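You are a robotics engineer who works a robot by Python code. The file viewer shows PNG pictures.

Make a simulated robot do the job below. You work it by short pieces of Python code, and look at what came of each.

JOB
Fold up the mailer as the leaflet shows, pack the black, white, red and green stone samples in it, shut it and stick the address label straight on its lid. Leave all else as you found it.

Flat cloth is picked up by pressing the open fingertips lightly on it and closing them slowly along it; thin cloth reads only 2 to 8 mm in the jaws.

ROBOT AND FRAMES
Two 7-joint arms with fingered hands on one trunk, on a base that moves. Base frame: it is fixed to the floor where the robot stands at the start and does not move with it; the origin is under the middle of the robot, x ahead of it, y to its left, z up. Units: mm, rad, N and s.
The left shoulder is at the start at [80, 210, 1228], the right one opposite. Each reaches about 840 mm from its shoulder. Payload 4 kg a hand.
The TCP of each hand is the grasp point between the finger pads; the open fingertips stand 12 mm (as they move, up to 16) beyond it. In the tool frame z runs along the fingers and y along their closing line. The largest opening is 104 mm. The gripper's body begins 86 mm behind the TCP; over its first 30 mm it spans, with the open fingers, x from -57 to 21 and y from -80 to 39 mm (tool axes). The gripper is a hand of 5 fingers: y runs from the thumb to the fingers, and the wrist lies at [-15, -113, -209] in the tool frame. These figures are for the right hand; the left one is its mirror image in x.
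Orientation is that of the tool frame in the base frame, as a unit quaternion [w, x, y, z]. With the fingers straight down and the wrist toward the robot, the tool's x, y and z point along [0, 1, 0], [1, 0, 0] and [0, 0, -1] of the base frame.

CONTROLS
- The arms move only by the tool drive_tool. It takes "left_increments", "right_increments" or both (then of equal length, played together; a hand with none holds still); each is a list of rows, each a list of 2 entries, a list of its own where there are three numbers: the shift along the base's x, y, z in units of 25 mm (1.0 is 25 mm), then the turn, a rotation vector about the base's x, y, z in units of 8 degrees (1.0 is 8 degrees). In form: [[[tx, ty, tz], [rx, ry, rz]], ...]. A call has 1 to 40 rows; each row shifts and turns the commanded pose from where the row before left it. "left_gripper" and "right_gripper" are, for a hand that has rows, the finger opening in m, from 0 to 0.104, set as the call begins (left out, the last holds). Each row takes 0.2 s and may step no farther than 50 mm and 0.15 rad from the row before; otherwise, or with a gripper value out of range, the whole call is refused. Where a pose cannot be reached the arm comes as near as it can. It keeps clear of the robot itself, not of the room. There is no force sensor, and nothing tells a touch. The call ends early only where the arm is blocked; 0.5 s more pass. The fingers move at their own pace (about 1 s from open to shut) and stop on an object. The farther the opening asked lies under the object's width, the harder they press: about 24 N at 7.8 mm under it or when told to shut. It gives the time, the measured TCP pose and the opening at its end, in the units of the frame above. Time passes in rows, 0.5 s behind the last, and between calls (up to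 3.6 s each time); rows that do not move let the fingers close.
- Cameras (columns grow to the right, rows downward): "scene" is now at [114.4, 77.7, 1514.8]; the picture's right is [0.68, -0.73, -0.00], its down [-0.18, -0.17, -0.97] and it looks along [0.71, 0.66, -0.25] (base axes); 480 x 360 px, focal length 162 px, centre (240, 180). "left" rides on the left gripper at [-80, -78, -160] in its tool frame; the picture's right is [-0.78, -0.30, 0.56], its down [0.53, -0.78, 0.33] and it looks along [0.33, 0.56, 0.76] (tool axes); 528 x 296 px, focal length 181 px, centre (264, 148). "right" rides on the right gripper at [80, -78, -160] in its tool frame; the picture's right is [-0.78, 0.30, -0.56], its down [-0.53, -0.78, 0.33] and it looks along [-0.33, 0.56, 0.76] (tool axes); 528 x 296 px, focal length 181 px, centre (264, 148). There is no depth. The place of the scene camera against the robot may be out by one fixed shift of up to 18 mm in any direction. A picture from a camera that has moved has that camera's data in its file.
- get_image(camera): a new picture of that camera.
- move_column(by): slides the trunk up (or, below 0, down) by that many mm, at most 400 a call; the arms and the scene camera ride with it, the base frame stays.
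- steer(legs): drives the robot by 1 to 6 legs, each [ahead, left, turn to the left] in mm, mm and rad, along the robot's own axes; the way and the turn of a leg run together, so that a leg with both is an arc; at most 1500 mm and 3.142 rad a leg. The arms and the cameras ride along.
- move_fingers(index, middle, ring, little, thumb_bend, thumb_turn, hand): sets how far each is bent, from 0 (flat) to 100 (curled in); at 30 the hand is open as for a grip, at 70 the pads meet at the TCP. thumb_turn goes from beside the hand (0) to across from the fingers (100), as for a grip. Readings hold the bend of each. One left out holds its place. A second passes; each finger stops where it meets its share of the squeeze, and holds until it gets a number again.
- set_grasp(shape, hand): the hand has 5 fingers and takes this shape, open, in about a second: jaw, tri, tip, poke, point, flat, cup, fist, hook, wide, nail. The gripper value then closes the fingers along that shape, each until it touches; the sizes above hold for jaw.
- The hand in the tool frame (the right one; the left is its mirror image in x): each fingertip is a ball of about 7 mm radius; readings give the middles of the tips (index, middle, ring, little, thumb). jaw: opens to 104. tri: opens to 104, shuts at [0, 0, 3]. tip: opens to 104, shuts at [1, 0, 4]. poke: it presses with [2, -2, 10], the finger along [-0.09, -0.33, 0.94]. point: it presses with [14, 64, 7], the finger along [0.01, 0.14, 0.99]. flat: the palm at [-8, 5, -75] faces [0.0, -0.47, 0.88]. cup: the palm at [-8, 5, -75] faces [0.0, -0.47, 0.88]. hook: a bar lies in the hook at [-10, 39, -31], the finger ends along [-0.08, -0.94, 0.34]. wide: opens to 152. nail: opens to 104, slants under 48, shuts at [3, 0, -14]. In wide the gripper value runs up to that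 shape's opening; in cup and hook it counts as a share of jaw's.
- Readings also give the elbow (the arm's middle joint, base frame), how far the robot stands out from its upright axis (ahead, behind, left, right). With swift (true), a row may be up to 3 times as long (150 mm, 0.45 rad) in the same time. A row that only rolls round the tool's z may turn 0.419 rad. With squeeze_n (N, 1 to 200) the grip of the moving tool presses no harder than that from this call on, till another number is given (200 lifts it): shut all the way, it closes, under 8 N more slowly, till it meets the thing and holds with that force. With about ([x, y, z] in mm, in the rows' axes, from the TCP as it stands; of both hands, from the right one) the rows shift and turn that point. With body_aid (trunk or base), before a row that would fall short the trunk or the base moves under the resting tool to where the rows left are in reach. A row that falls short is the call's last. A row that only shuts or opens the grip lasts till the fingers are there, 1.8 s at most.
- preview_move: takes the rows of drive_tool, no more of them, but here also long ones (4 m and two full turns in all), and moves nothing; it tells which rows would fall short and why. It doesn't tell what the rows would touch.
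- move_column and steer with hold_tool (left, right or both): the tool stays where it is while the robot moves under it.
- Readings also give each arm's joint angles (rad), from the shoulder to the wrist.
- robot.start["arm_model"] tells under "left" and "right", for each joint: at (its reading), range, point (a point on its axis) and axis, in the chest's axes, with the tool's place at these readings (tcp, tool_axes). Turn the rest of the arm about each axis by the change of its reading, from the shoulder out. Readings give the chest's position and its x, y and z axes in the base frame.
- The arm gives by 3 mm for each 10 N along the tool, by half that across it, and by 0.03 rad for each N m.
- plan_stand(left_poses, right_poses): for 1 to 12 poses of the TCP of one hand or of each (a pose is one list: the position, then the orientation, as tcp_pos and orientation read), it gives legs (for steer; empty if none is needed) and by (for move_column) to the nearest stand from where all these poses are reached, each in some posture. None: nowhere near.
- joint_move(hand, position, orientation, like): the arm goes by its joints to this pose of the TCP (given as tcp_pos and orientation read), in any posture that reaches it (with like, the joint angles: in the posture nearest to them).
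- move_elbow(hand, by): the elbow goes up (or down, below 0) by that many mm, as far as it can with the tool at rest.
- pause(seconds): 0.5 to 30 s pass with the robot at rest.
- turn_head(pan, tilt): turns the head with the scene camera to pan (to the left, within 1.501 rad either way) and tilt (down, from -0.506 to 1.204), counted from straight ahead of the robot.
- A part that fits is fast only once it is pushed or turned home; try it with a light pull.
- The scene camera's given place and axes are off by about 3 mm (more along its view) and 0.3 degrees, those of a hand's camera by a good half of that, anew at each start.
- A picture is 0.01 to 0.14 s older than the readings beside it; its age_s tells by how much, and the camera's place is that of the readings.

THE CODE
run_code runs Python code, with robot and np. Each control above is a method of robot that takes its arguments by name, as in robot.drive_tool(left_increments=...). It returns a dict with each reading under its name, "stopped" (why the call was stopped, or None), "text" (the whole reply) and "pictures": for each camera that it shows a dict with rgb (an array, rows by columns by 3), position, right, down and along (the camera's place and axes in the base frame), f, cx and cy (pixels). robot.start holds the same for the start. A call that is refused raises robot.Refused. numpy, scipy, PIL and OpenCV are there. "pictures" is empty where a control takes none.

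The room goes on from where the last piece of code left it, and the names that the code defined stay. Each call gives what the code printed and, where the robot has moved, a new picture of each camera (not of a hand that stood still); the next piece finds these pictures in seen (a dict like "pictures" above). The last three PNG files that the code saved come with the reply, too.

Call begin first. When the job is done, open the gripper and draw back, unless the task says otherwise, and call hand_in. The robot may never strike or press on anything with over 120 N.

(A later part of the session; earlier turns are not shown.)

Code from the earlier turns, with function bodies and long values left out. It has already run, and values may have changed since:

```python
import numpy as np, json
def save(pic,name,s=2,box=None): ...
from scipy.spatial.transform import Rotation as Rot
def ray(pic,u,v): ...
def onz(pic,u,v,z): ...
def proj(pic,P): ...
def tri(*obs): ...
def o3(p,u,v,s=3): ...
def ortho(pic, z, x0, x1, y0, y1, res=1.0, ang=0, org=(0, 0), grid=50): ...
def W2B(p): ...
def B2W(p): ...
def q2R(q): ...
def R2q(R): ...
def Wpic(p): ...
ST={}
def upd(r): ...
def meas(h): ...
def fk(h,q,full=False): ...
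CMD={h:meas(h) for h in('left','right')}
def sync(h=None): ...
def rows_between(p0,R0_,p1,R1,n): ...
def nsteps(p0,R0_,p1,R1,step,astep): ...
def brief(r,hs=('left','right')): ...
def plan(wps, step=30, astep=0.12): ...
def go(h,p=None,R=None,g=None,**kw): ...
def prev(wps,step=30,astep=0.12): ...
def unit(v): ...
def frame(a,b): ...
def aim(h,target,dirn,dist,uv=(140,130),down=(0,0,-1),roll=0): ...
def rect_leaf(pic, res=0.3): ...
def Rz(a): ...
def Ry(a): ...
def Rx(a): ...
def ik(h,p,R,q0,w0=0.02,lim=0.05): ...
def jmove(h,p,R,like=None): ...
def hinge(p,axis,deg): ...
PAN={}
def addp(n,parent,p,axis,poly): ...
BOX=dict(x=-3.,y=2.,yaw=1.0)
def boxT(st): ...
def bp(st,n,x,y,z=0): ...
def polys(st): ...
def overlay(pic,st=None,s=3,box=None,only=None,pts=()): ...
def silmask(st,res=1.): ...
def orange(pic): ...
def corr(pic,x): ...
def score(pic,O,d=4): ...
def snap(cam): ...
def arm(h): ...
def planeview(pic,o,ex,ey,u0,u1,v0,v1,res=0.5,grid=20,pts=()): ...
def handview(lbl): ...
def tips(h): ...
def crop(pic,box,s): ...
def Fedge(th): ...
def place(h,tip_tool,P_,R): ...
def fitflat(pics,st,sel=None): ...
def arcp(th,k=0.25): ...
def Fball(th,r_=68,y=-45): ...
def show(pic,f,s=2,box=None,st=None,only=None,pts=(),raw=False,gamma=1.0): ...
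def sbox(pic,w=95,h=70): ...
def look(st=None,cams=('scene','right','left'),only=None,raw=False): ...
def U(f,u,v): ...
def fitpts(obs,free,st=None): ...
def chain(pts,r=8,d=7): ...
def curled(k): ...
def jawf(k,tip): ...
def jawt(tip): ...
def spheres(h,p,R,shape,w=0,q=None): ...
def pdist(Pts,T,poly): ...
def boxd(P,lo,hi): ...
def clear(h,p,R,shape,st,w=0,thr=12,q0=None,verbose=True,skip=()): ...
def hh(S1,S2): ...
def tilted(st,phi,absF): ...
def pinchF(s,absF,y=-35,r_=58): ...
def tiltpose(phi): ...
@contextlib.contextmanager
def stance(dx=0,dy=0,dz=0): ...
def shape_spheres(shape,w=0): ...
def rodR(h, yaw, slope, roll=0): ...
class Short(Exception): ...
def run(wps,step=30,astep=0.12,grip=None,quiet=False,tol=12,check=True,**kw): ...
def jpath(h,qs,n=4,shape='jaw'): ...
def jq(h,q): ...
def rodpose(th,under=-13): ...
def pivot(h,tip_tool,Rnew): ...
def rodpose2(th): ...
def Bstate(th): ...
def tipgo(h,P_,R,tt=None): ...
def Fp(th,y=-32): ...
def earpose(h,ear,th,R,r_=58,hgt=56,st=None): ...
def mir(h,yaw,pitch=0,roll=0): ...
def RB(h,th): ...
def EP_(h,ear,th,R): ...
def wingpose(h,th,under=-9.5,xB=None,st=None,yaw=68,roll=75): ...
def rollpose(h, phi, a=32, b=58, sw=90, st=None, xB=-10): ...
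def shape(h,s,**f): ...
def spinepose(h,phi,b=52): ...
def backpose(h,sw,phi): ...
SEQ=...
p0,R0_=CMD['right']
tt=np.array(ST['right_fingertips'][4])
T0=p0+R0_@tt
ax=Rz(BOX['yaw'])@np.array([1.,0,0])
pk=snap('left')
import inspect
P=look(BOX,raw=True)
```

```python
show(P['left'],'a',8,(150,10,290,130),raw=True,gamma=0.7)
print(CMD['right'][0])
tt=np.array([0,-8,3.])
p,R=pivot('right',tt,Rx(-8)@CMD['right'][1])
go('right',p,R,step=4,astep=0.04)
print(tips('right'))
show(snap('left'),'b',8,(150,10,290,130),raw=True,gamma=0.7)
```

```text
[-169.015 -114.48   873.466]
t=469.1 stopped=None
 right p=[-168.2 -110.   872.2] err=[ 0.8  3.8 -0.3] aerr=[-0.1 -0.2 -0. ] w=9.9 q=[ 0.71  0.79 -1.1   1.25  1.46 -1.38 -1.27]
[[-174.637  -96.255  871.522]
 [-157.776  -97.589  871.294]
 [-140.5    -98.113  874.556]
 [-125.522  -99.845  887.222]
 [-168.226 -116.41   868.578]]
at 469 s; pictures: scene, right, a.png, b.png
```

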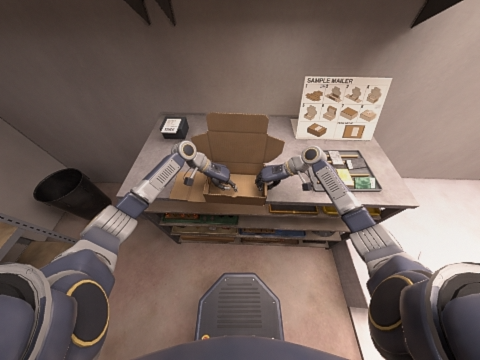

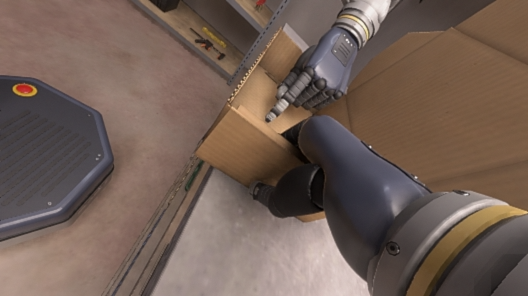

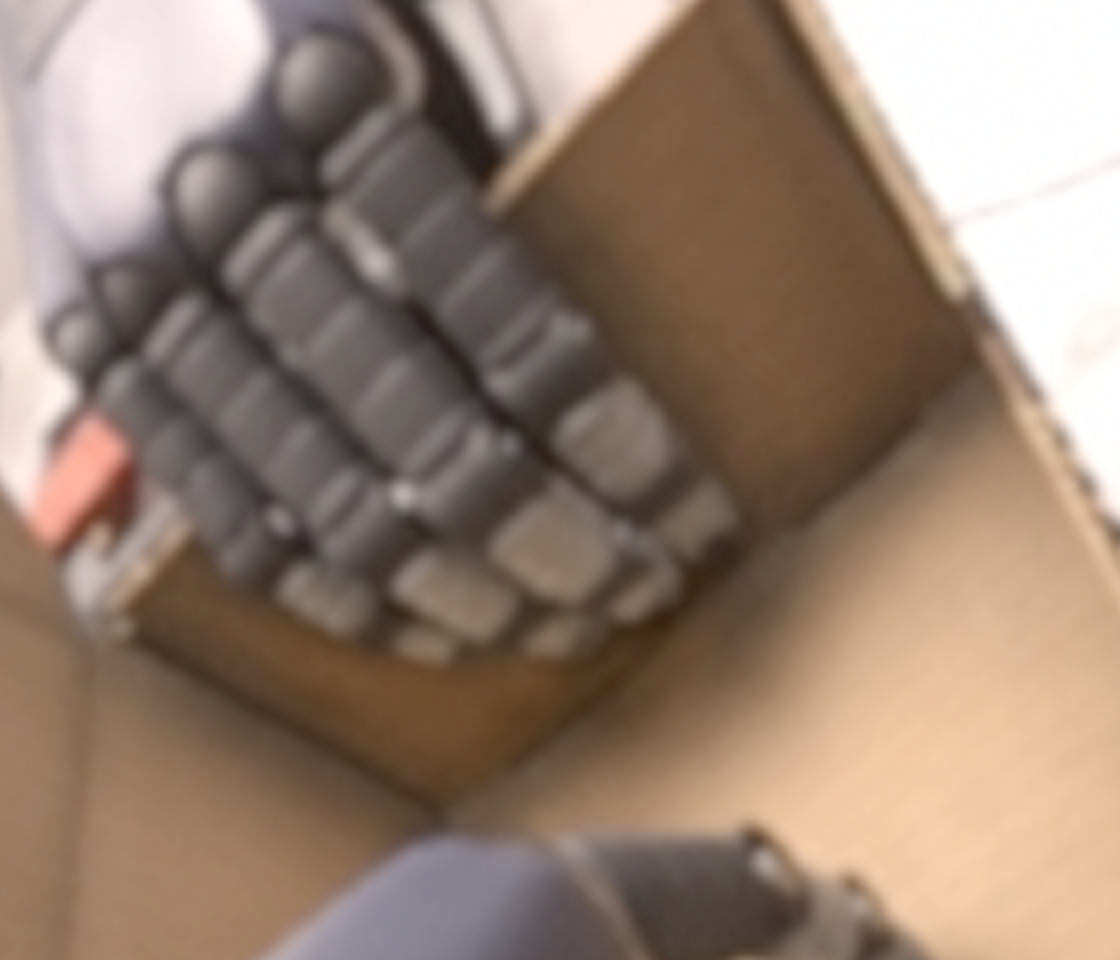

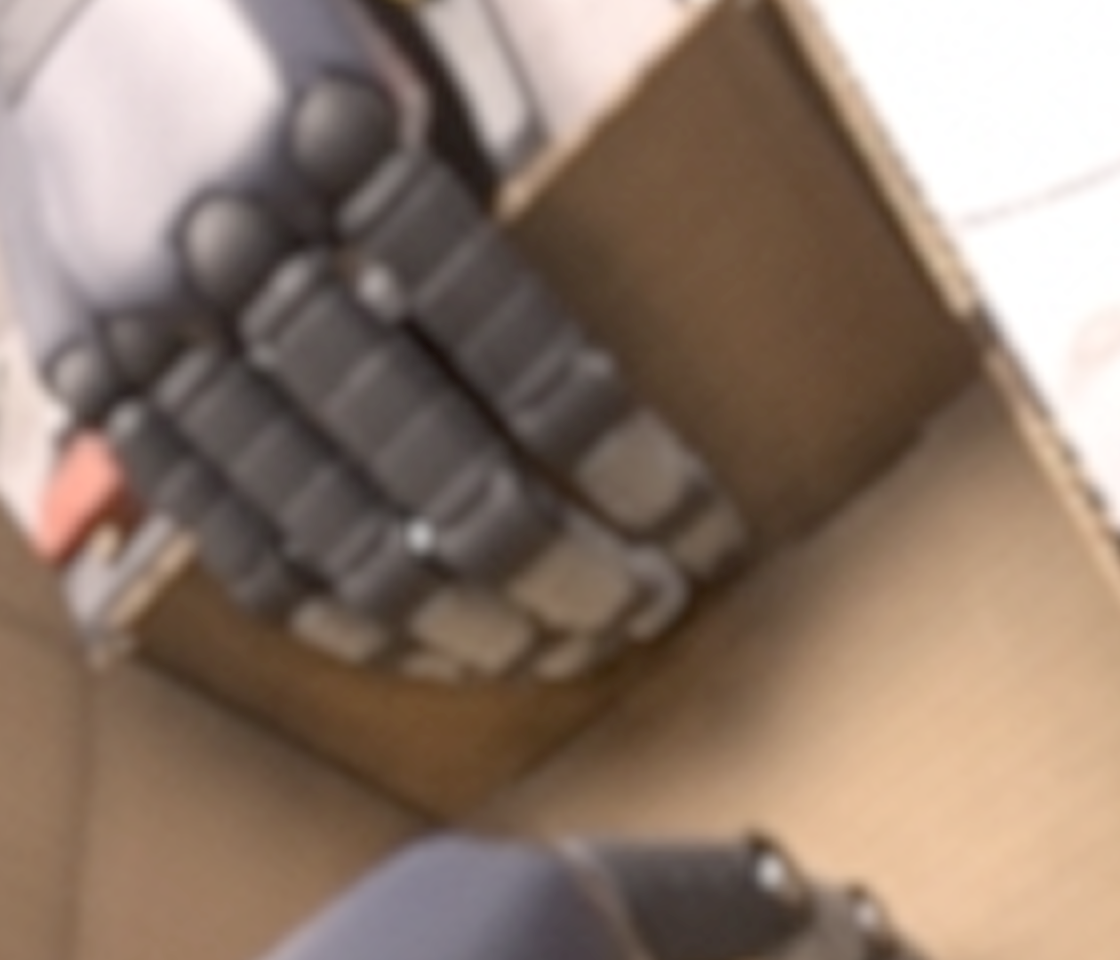

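```python
p,R=CMD['right']
p,R=pivot('right',tt,Rx(-6)@R)
go('right',p+[0,3,0],R,step=4,astep=0.04)
print(tips('right'))
go('right',CMD['right'][0]+[0,0,0.5],R,g=40)
upd(robot.pause(seconds=1.0))
print(tips('right'))
P=look(BOX,raw=True)
show(P['left'],'c',8,(150,10,290,130),raw=True,gamma=0.7)
```

```text
t=470.2 stopped=None
 right p=[-169.1 -107.2  872. ] err=[-0.1  3.2  0.3] aerr=[ 0.3 -0.  -0.1] w=9.0 q=[ 0.69  0.83 -1.16  1.29  1.4  -1.36 -1.18]
[[-175.443  -94.551  868.636]
 [-158.777  -95.585  869.515]
 [-141.005  -95.939  874.263]
 [-126.441  -97.848  885.688]
 [-169.336 -114.109  869.297]]
t=472.0 stopped=None
 right p=[-168.4 -104.9  873.1] err=[0.6 5.5 0.9] aerr=[ 0.4 -0.3 -0.3] w=41.1 q=[ 0.69  0.83 -1.16  1.3   1.4  -1.36 -1.17]
[[-173.16   -77.724  870.487]
 [-156.587  -78.742  870.299]
 [-140.787  -78.344  874.615]
 [-124.853  -77.868  887.56 ]
 [-170.424 -133.388  868.354]]
at 473 s; pictures: scene, right, a.png, b.png, c.png
```

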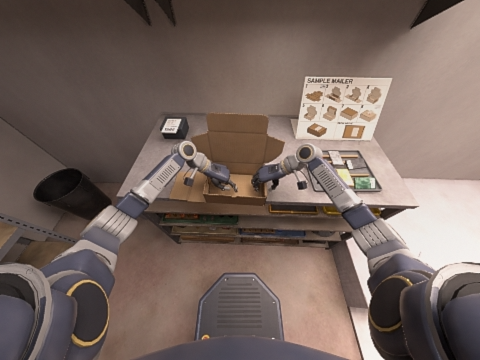

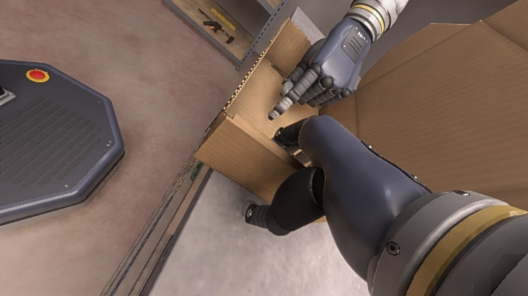

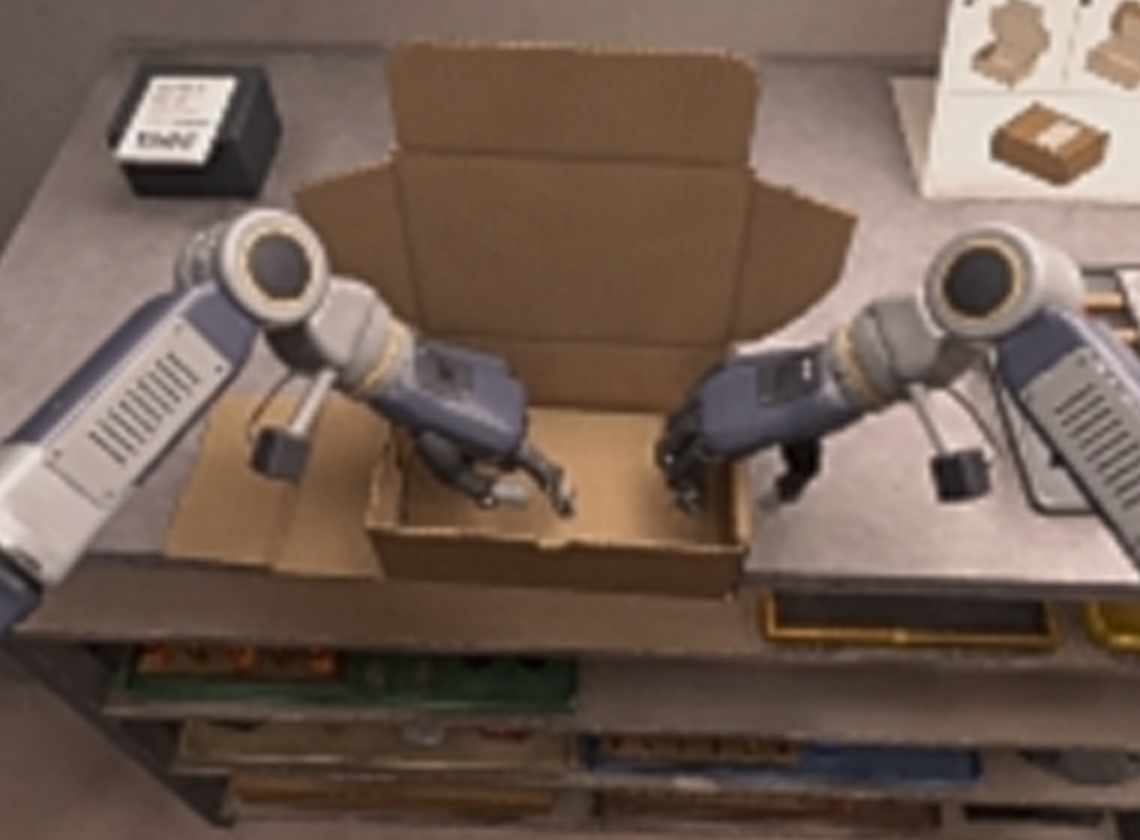

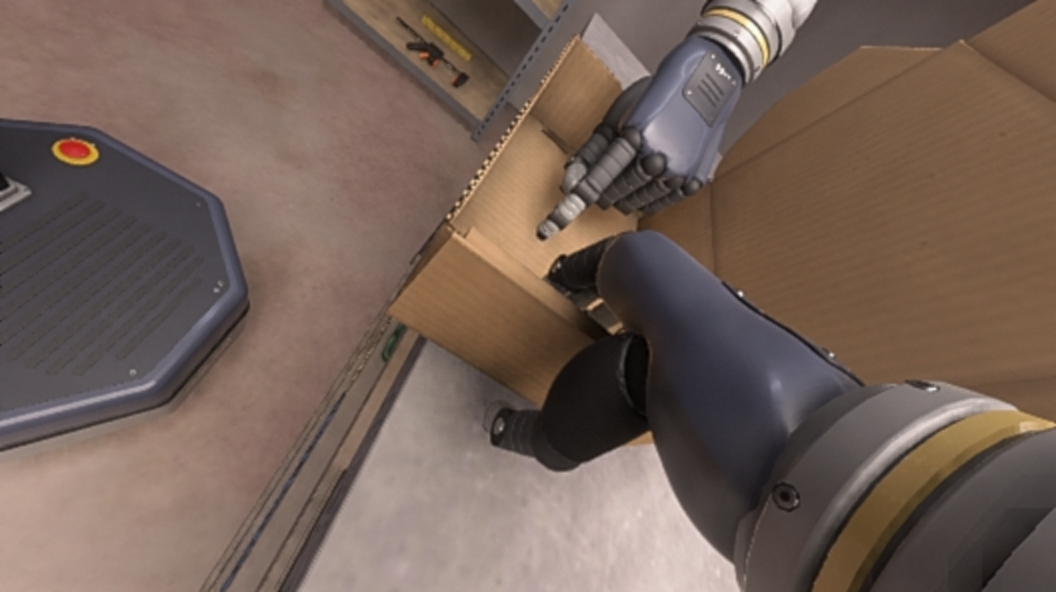

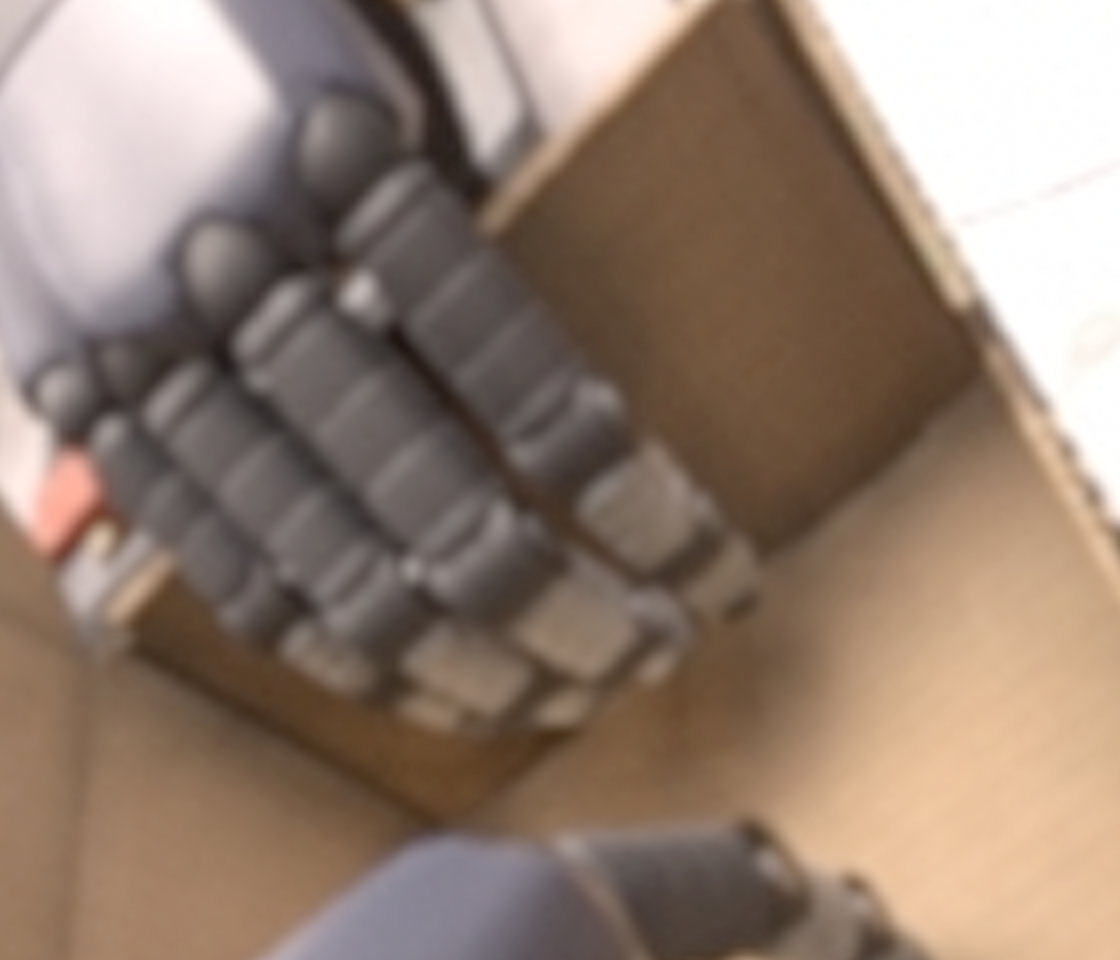

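```python
sync('right')
p,R=CMD['right']
go('right',p+[0,-5,110],R,step=15)
go('right',p+[0,-60,150],R)
P=look(BOX,raw=False)
show(P['left'],'c',8,(150,10,290,130),raw=True,gamma=0.7)
```

```text
t=475.0 stopped=None
 right p=[-169.3 -110.8  986.3] err=[-1.  -0.7  3.2] aerr=[ 0.1 -0.1 -0. ] w=41.0 q=[ 0.68  1.01 -1.05  1.43  1.5  -1.52 -0.97]
t=476.1 stopped=None
 right p=[-168.7 -167.4 1025.2] err=[-0.5 -2.3  2.1] aerr=[ 0.1 -0.1 -0. ] w=41.0 q=[ 0.76  1.09 -0.96  1.4   1.59 -1.66 -1.01]
at 476 s; pictures: scene, right, a.png, b.png, c.png
```

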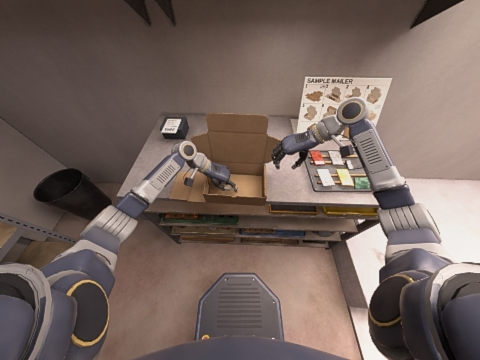

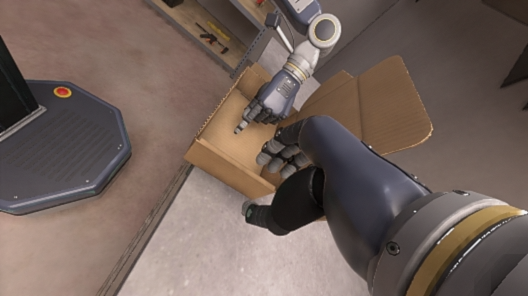

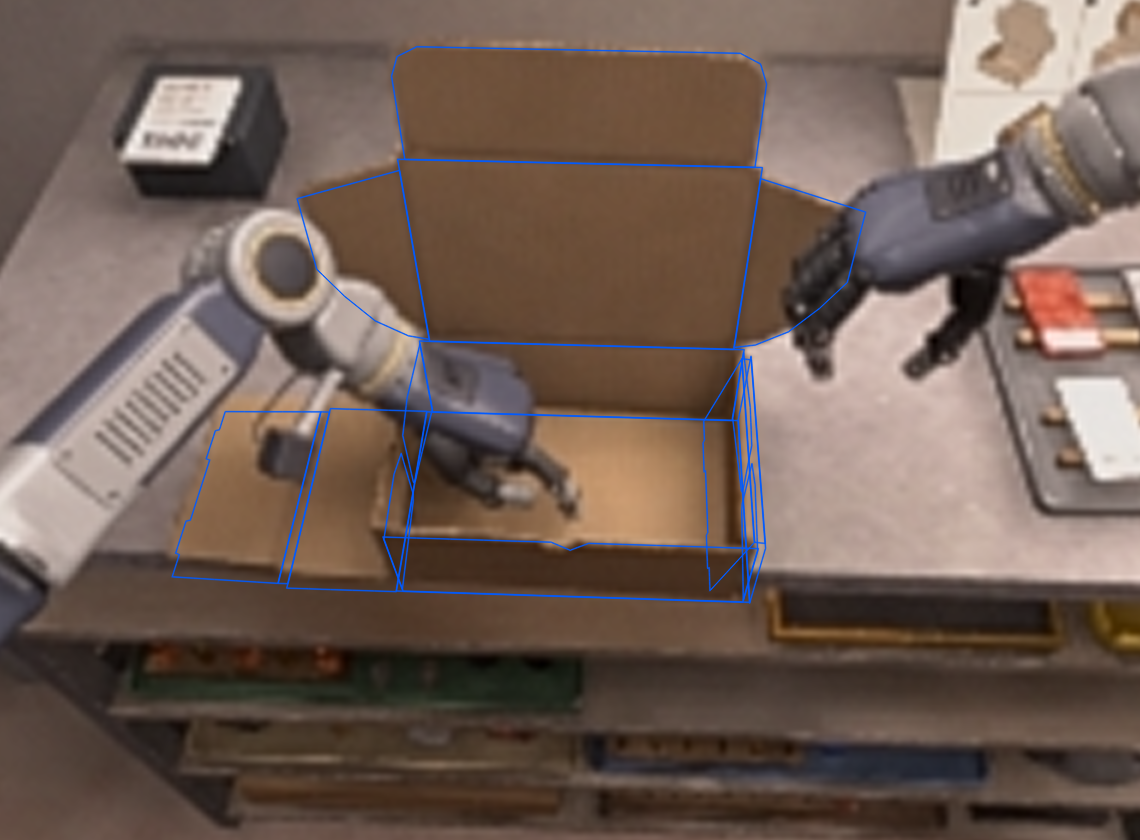

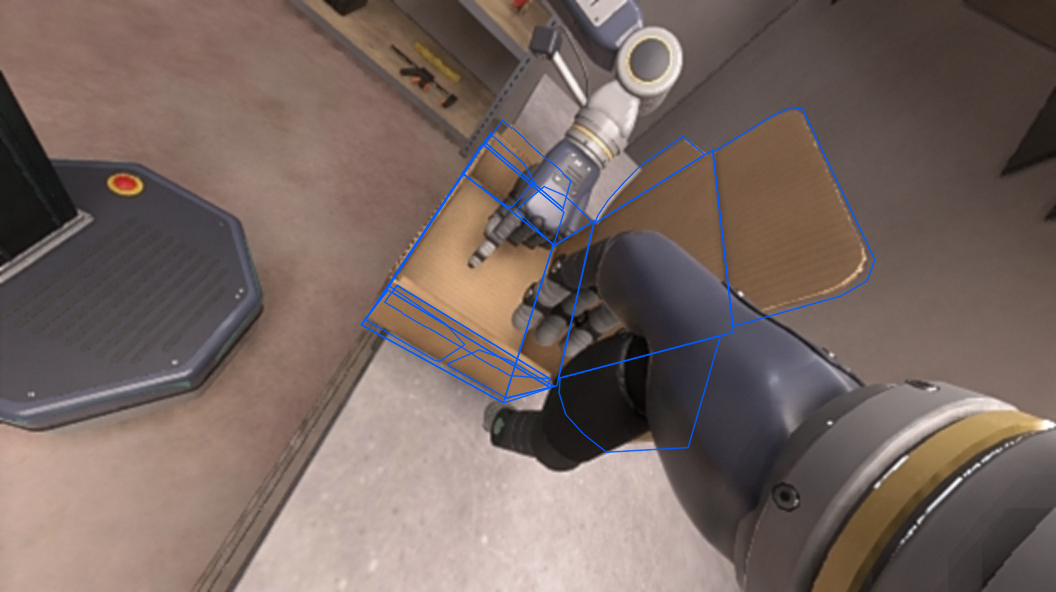

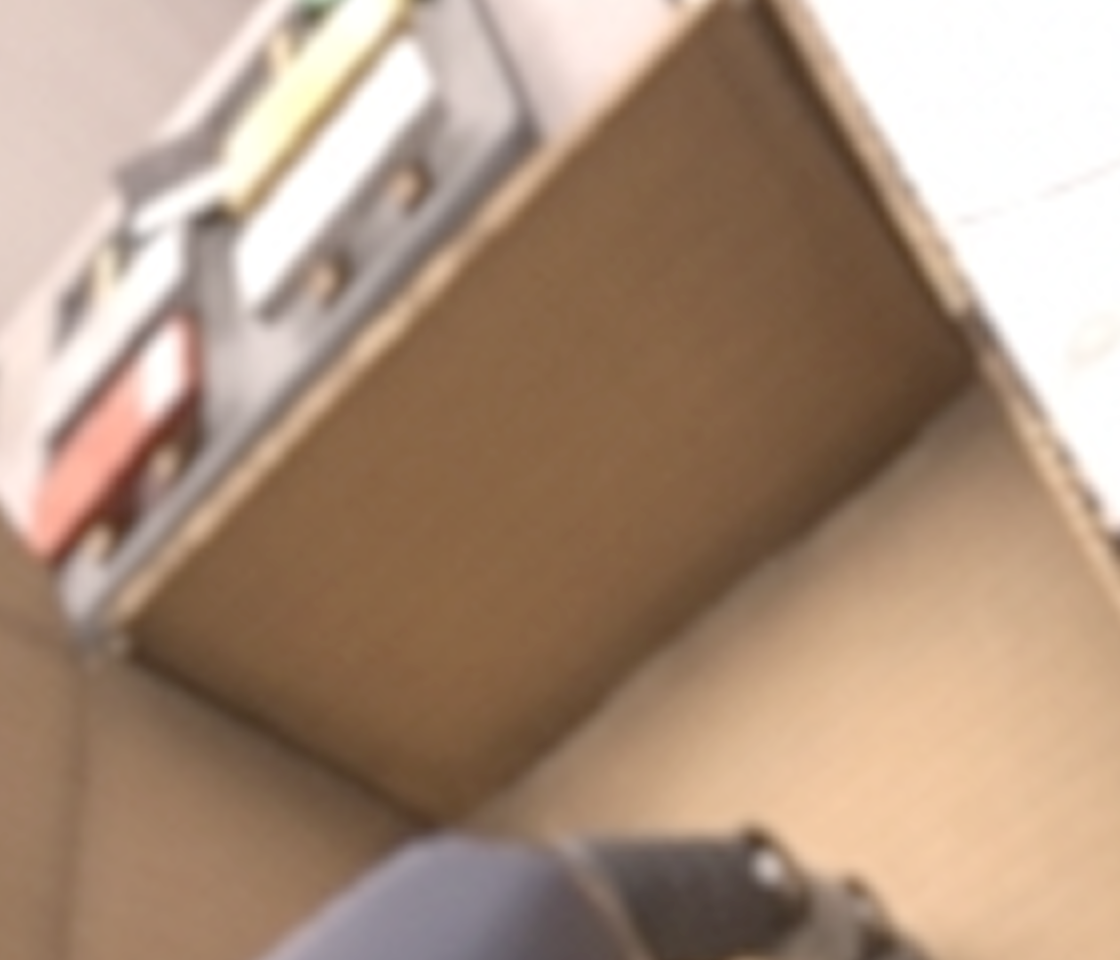

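```python
BOX.update(pR=90,iR=90,sR=90)
sync('left')
p,R=CMD['left']
go('left',p+[0,0,130],R,step=15)
go('left',p+[0,110,170],R)
P=look(BOX,raw=True)
```

```text
t=478.4 stopped=None
 left p=[-155.9   76.1  981.9] err=[-1.9  1.4 -5. ] aerr=[ 1.3 -0.1 -0.2] w=0.0 q=[ 0.52  1.08 -1.05  1.32  1.48 -1.53 -0.96]
t=480.1 stopped=None
 left p=[-156.8  185.5 1020.4] err=[-2.7  0.9 -6.5] aerr=[ 1.3 -0.1 -0.4] w=0.0 q=[ 0.73  1.16 -0.99  1.3   1.59 -1.71 -1.12]
at 480 s; pictures: scene, left, a.png, b.png, c.png
```

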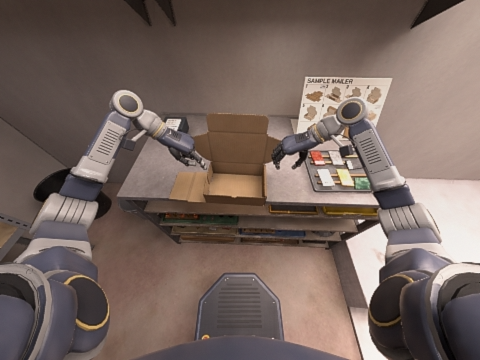

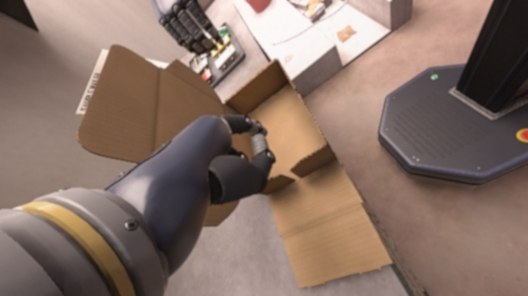

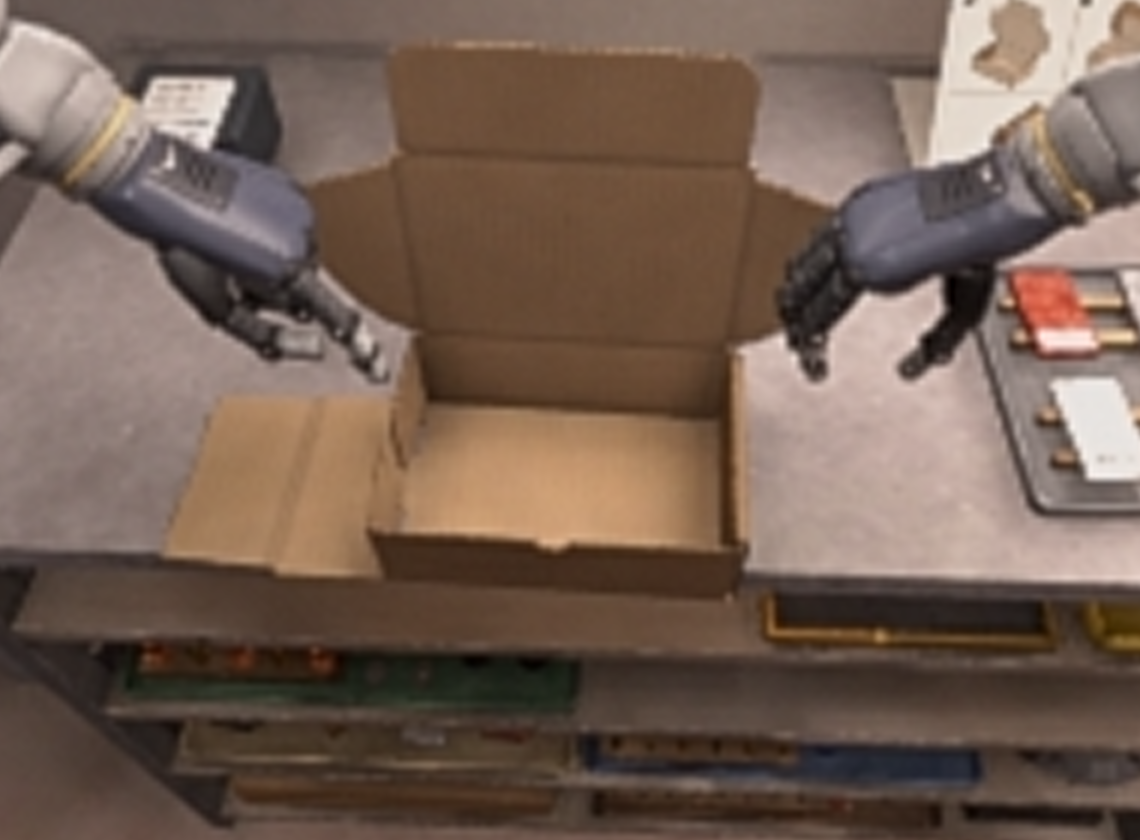

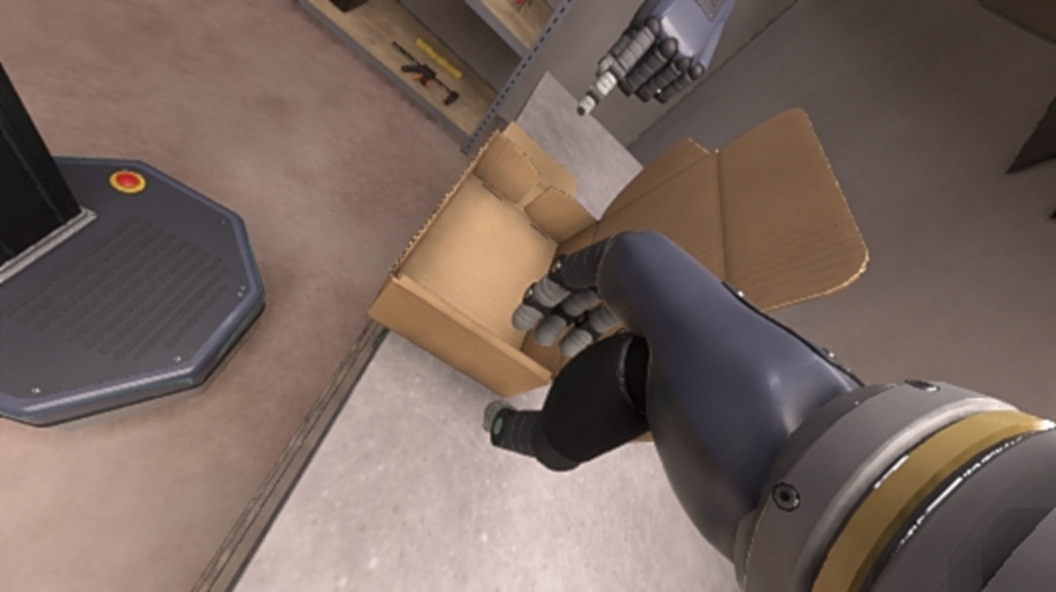

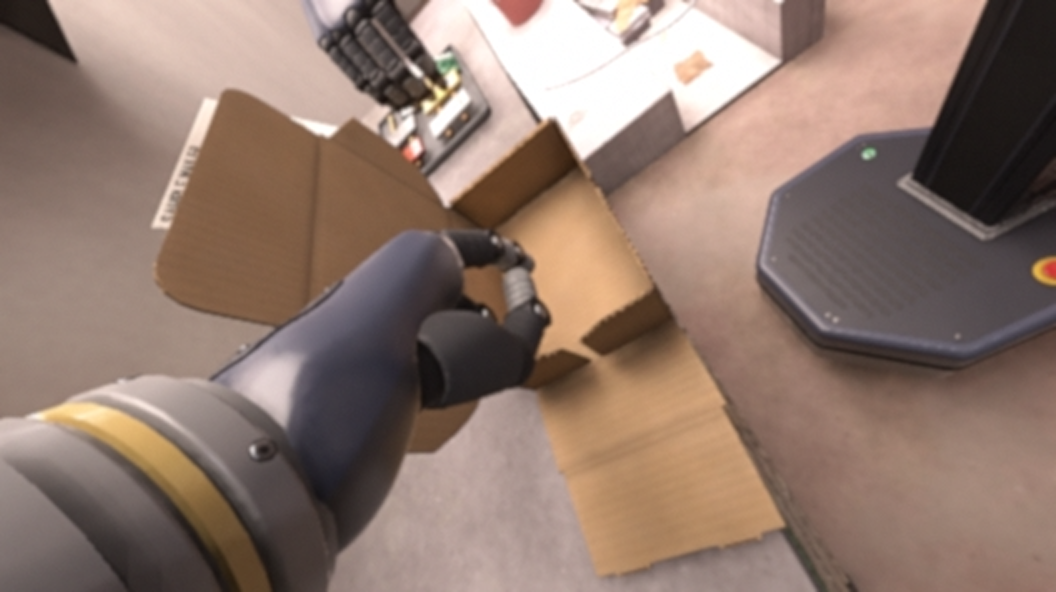

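```python
for n in ['base','F','B','sL','pL','iL','lid','tuck','dL','eFL','eBL']: print(n, PAN[n][:3], np.round(PAN[n][3],1).tolist())
show(P['left'],'a',5,(240,130,410,296),raw=True)
show(P['right'],'b',5,(170,40,340,210),raw=True)
```

```text
base (None, array([0., 0., 0.]), array([1., 0., 0.])) [[-79.5, -124.3, 0.0], [79.5, -124.3, 0.0], [79.5, 124.3, 0.0], [-79.5, 124.3, 0.0]]
F ('base', array([-79.5,   0. ,   0. ]), array([0., 1., 0.])) [[-79.5, -119.5, 0.0], [-79.5, 119.5, 0.0], [-158.0, 119.5, 0.0], [-158.0, 12.0, 0.0], [-148.0, 0.0, 0.0], [-158.0, -12.0, 0.0], [-158.0, -119.5, 0.0]]
B ('base', array([79.5,  0. ,  0. ]), array([ 0., -1.,  0.])) [[79.5, -119.5, 0.0], [79.5, 119.5, 0.0], [158.0, 119.5, 0.0], [158.0, -119.5, 0.0]]
sL ('base', array([  0. , 124.3,   0. ]), array([1., 0., 0.])) [[-80.0, 124.3, 0.0], [80.0, 124.3, 0.0], [80.0, 202.0, 0.0], [-80.0, 202.0, 0.0]]
pL ('sL', array([  0., 202.,   0.]), array([1., 0., 0.])) [[-76.5, 202.0, 0.0], [76.5, 202.0, 0.0], [76.5, 209.0, 0.0], [-76.5, 209.0, 0.0]]
iL ('pL', array([  0., 209.,   0.]), array([1., 0., 0.])) [[-76.5, 209.0, 0.0], [76.5, 209.0, 0.0], [74.0, 285.5, 0.0], [56.0, 285.5, 0.0], [55.0, 288.5, 0.0], [28.0, 288.5, 0.0], [27.0, 285.5, 0.0], [-27.0, 285.5, 0.0], [-28.0, 288.5, 0.0], [-55.0, 288.5, 0.0], [-56.0, 285.5, 0.0], [-74.0, 285.5, 0.0]]
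lid ('B', array([158.,   0.,   0.]), array([ 0., -1.,  0.])) [[158.0, -112.0, 0.0], [158.0, 112.0, 0.0], [313.0, 112.0, 0.0], [313.0, -112.0, 0.0]]
tuck ('lid', array([313.,   0.,   0.]), array([ 0., -1.,  0.])) [[313.0, -107.5, 0.0], [313.0, 107.5, 0.0], [368.0, 107.0, 0.0], [380.0, 102.0, 0.0], [386.0, 90.0, 0.0], [386.0, -90.0, 0.0], [380.0, -102.0, 0.0], [368.0, -107.0, 0.0]]
dL ('lid', array([  0., 112.,   0.]), array([1., 0., 0.])) [[160.0, 112.0, 0.0], [163.0, 127.0, 0.0], [177.0, 149.0, 0.0], [200.0, 167.0, 0.0], [224.0, 181.5, 0.0], [282.0, 181.5, 0.0], [305.0, 112.0, 0.0]]
eFL ('F', array([  0. , 119.5,   0. ]), array([1., 0., 0.])) [[-82.5, 119.5, 0.0], [-82.5, 192.0, 0.0], [-86.0, 196.0, 0.0], [-140.0, 196.0, 0.0], [-152.0, 171.0, 0.0], [-155.0, 119.5, 0.0]]
eBL ('B', array([  0. , 119.5,   0. ]), array([1., 0., 0.])) [[82.5, 119.5, 0.0], [82.5, 192.0, 0.0], [86.0, 196.0, 0.0], [140.0, 196.0, 0.0], [152.0, 171.0, 0.0], [155.0, 119.5, 0.0]]
at 480 s; pictures: a.png, b.png
```

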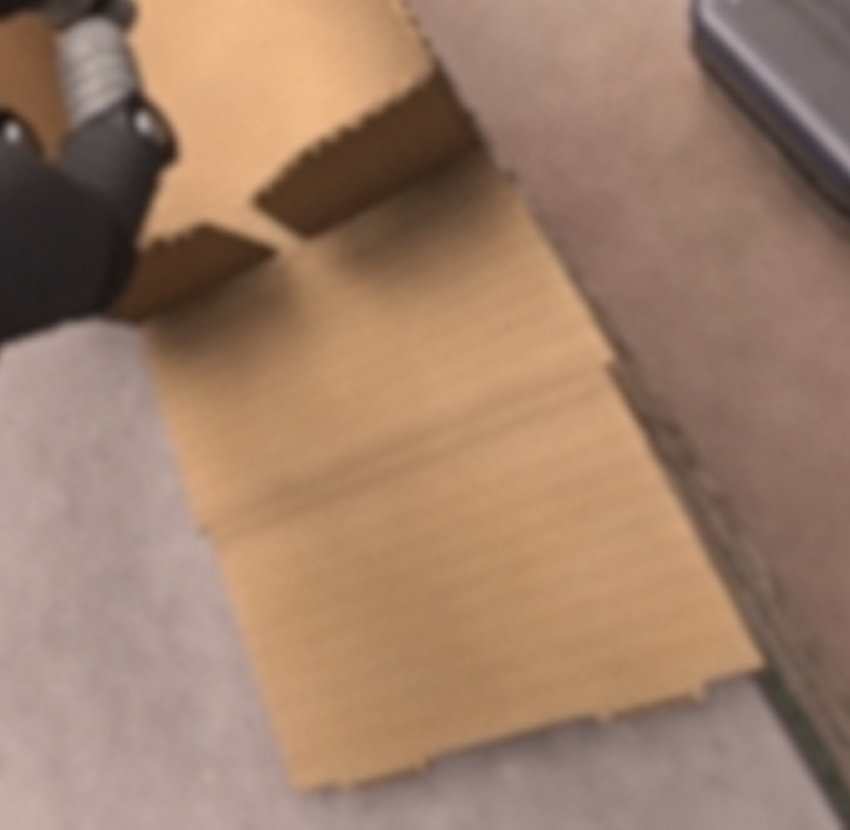

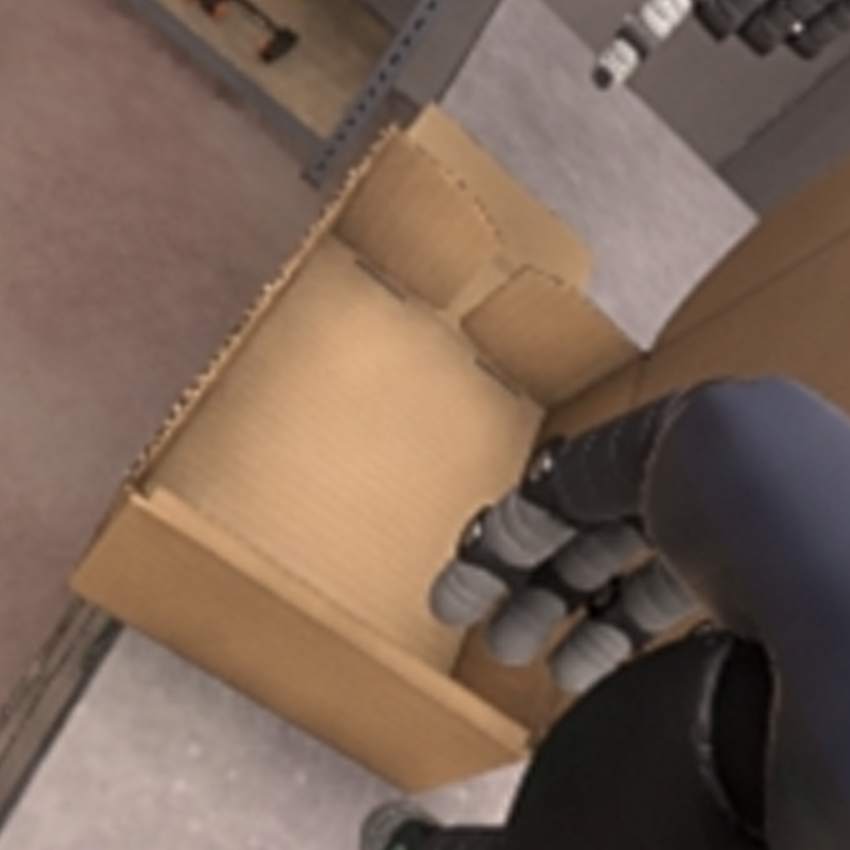

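```python
obs=[(('iL',-74,285.5),U('a',764,663)),(('iL',74,285.5),U('a',297,790)),(('sL',-80,202),U('a',617,358)),(('sL',80,202),U('a',200,530)),
(('sR',-80,-124.3),U('b',72,585)),(('sR',80,-124.3),U('b',408,793)),(('sR',-80,-202),U('b',130,492)),(('iL',-74,285.5),U('b',433,102))]
o=fitpts(obs,['x','y','yaw'])
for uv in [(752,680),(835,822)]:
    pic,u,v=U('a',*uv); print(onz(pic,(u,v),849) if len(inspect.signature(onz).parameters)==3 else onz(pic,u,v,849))
pic,u,v=U('a',764,663); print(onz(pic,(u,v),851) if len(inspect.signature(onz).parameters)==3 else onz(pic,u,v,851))
BOX.update(o)
show(P['left'],'a',2,None,BOX); show(P['right'],'b',2,None,BOX); show(P['scene'],'c',6,sbox(P['scene']),BOX)
print(bp(BOX,'iL',-75,255,0))
```

```text
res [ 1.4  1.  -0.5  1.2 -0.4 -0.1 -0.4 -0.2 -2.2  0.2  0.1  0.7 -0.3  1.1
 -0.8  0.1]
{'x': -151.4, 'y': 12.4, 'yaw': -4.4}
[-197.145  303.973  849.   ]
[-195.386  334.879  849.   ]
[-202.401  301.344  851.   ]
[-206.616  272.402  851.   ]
at 480 s; pictures: a.png, b.png, c.png
```

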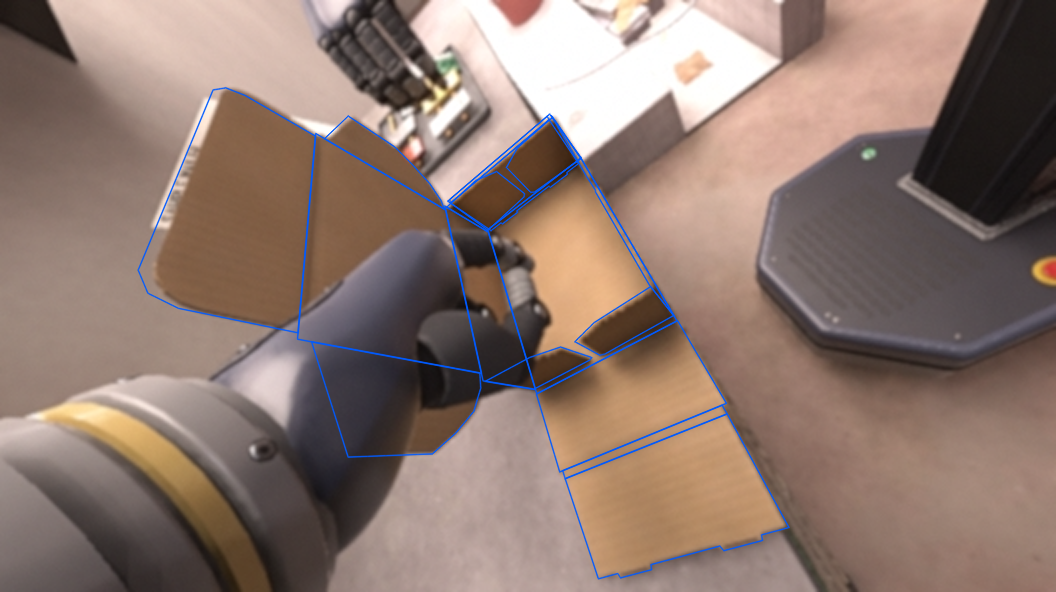

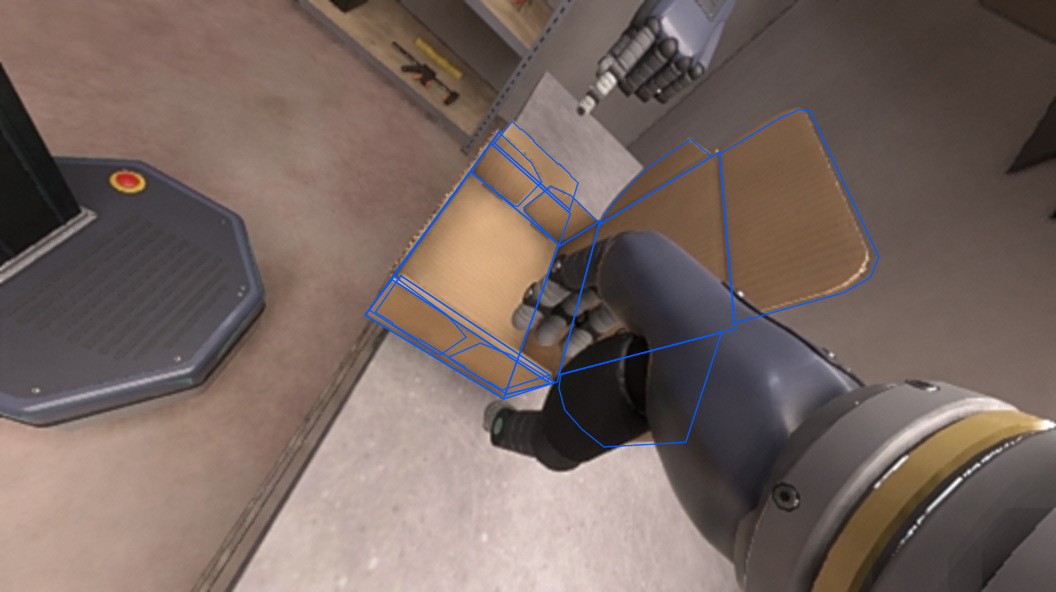

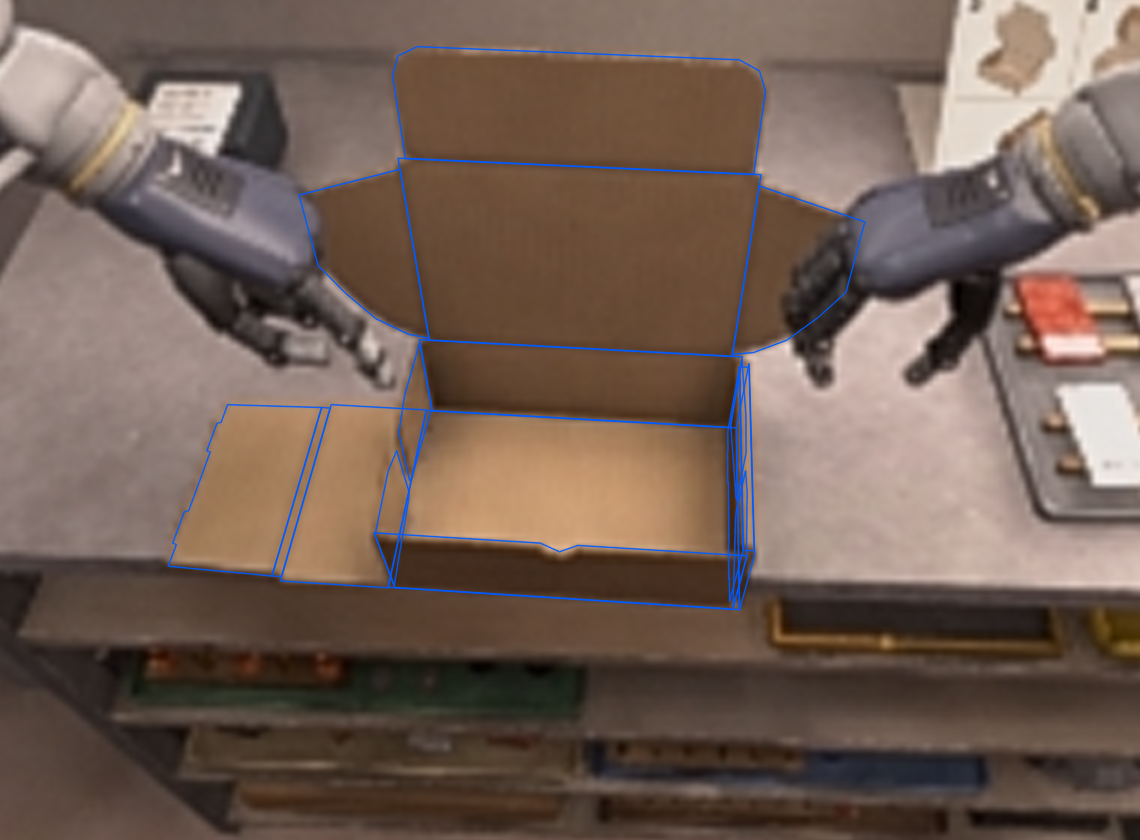

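```python
BOX.update(B=87,F=88)
R=mir('right',-90); pw=bp(BOX,'base',-15,-120.5,45)
clear('right',pw,R,'jaw',BOX,w=40)
go('right',pw+[0,0,90],R,g=40)
go('right',pw,R,step=15)
go('right',pw+[0,0,0.2],R,g=0,squeeze_n=25); upd(robot.pause(seconds=0.8))
print(tips('right'))
c=bp(BOX,'base',0,0,0)
wps=[(c+Rz(a)@(pw-c),Rz(a)@R) for a in (1.5,3,4.5,5.2)]
run({'right':wps},step=4,astep=0.03)
go('right',CMD['right'][0]+[0,0,0.2],CMD['right'][1],g=40); upd(robot.pause(seconds=0.6))
go('right',CMD['right'][0]+[0,0,100],CMD['right'][1],step=20)
BOX['yaw']+=5
P=look(BOX)
```

```text
right [-176. -107.  896.] q [ 0.68  0.87 -1.16  1.37  1.34 -1.4  -1.03]  
t=481.1 stopped=None
 right p=[-175.1 -108.9  986.9] err=[ 0.5 -2.3  0.9] aerr=[-0.1  0.   0.2] w=41.0 q=[ 0.66  1.04 -1.07  1.47  1.46 -1.53 -0.87]
t=482.9 stopped=None
 right p=[-174.9 -108.4  896.2] err=[ 0.7 -1.8  0.2] aerr=[-0.  -0.   0.2] w=41.0 q=[ 0.69  0.88 -1.17  1.39  1.35 -1.4  -1.03]
t=484.8 stopped=None
 right p=[-175.3 -108.2  895.5] err=[ 0.3 -1.6 -0.7] aerr=[-0.  -0.   0.4] w=3.6 q=[ 0.69  0.88 -1.17  1.38  1.35 -1.4  -1.03]
[[-182.127 -101.414  891.71 ]
 [-162.588 -104.342  892.411]
 [-147.599 -105.036  894.915]
 [-131.675 -106.621  907.417]
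 [-176.739 -121.059  892.774]]
t=486.6 stopped=None
 right p=[-164.9 -108.4  897.2] err=[-0.1 -0.2  1.2] aerr=[-0.1  0.1  0. ] w=0.5 q=[ 0.63  0.92 -1.15  1.29  1.4  -1.44 -1.13]
t=488.0 stopped=None
 right p=[-165.3 -108.7  896.9] err=[-0.6 -0.4  0.7] aerr=[-0.2  0.   0. ] w=39.2 q=[ 0.64  0.92 -1.15  1.29  1.4  -1.44 -1.13]
t=490.1 stopped=None
 right p=[-163.9 -110.9  996.7] err=[ 0.9 -2.6  0.5] aerr=[-0.2  0.   0. ] w=39.2 q=[ 0.61  1.1  -1.04  1.38  1.51 -1.58 -0.96]
at 490 s; pictures: scene, right, a.png, b.png, c.png
```

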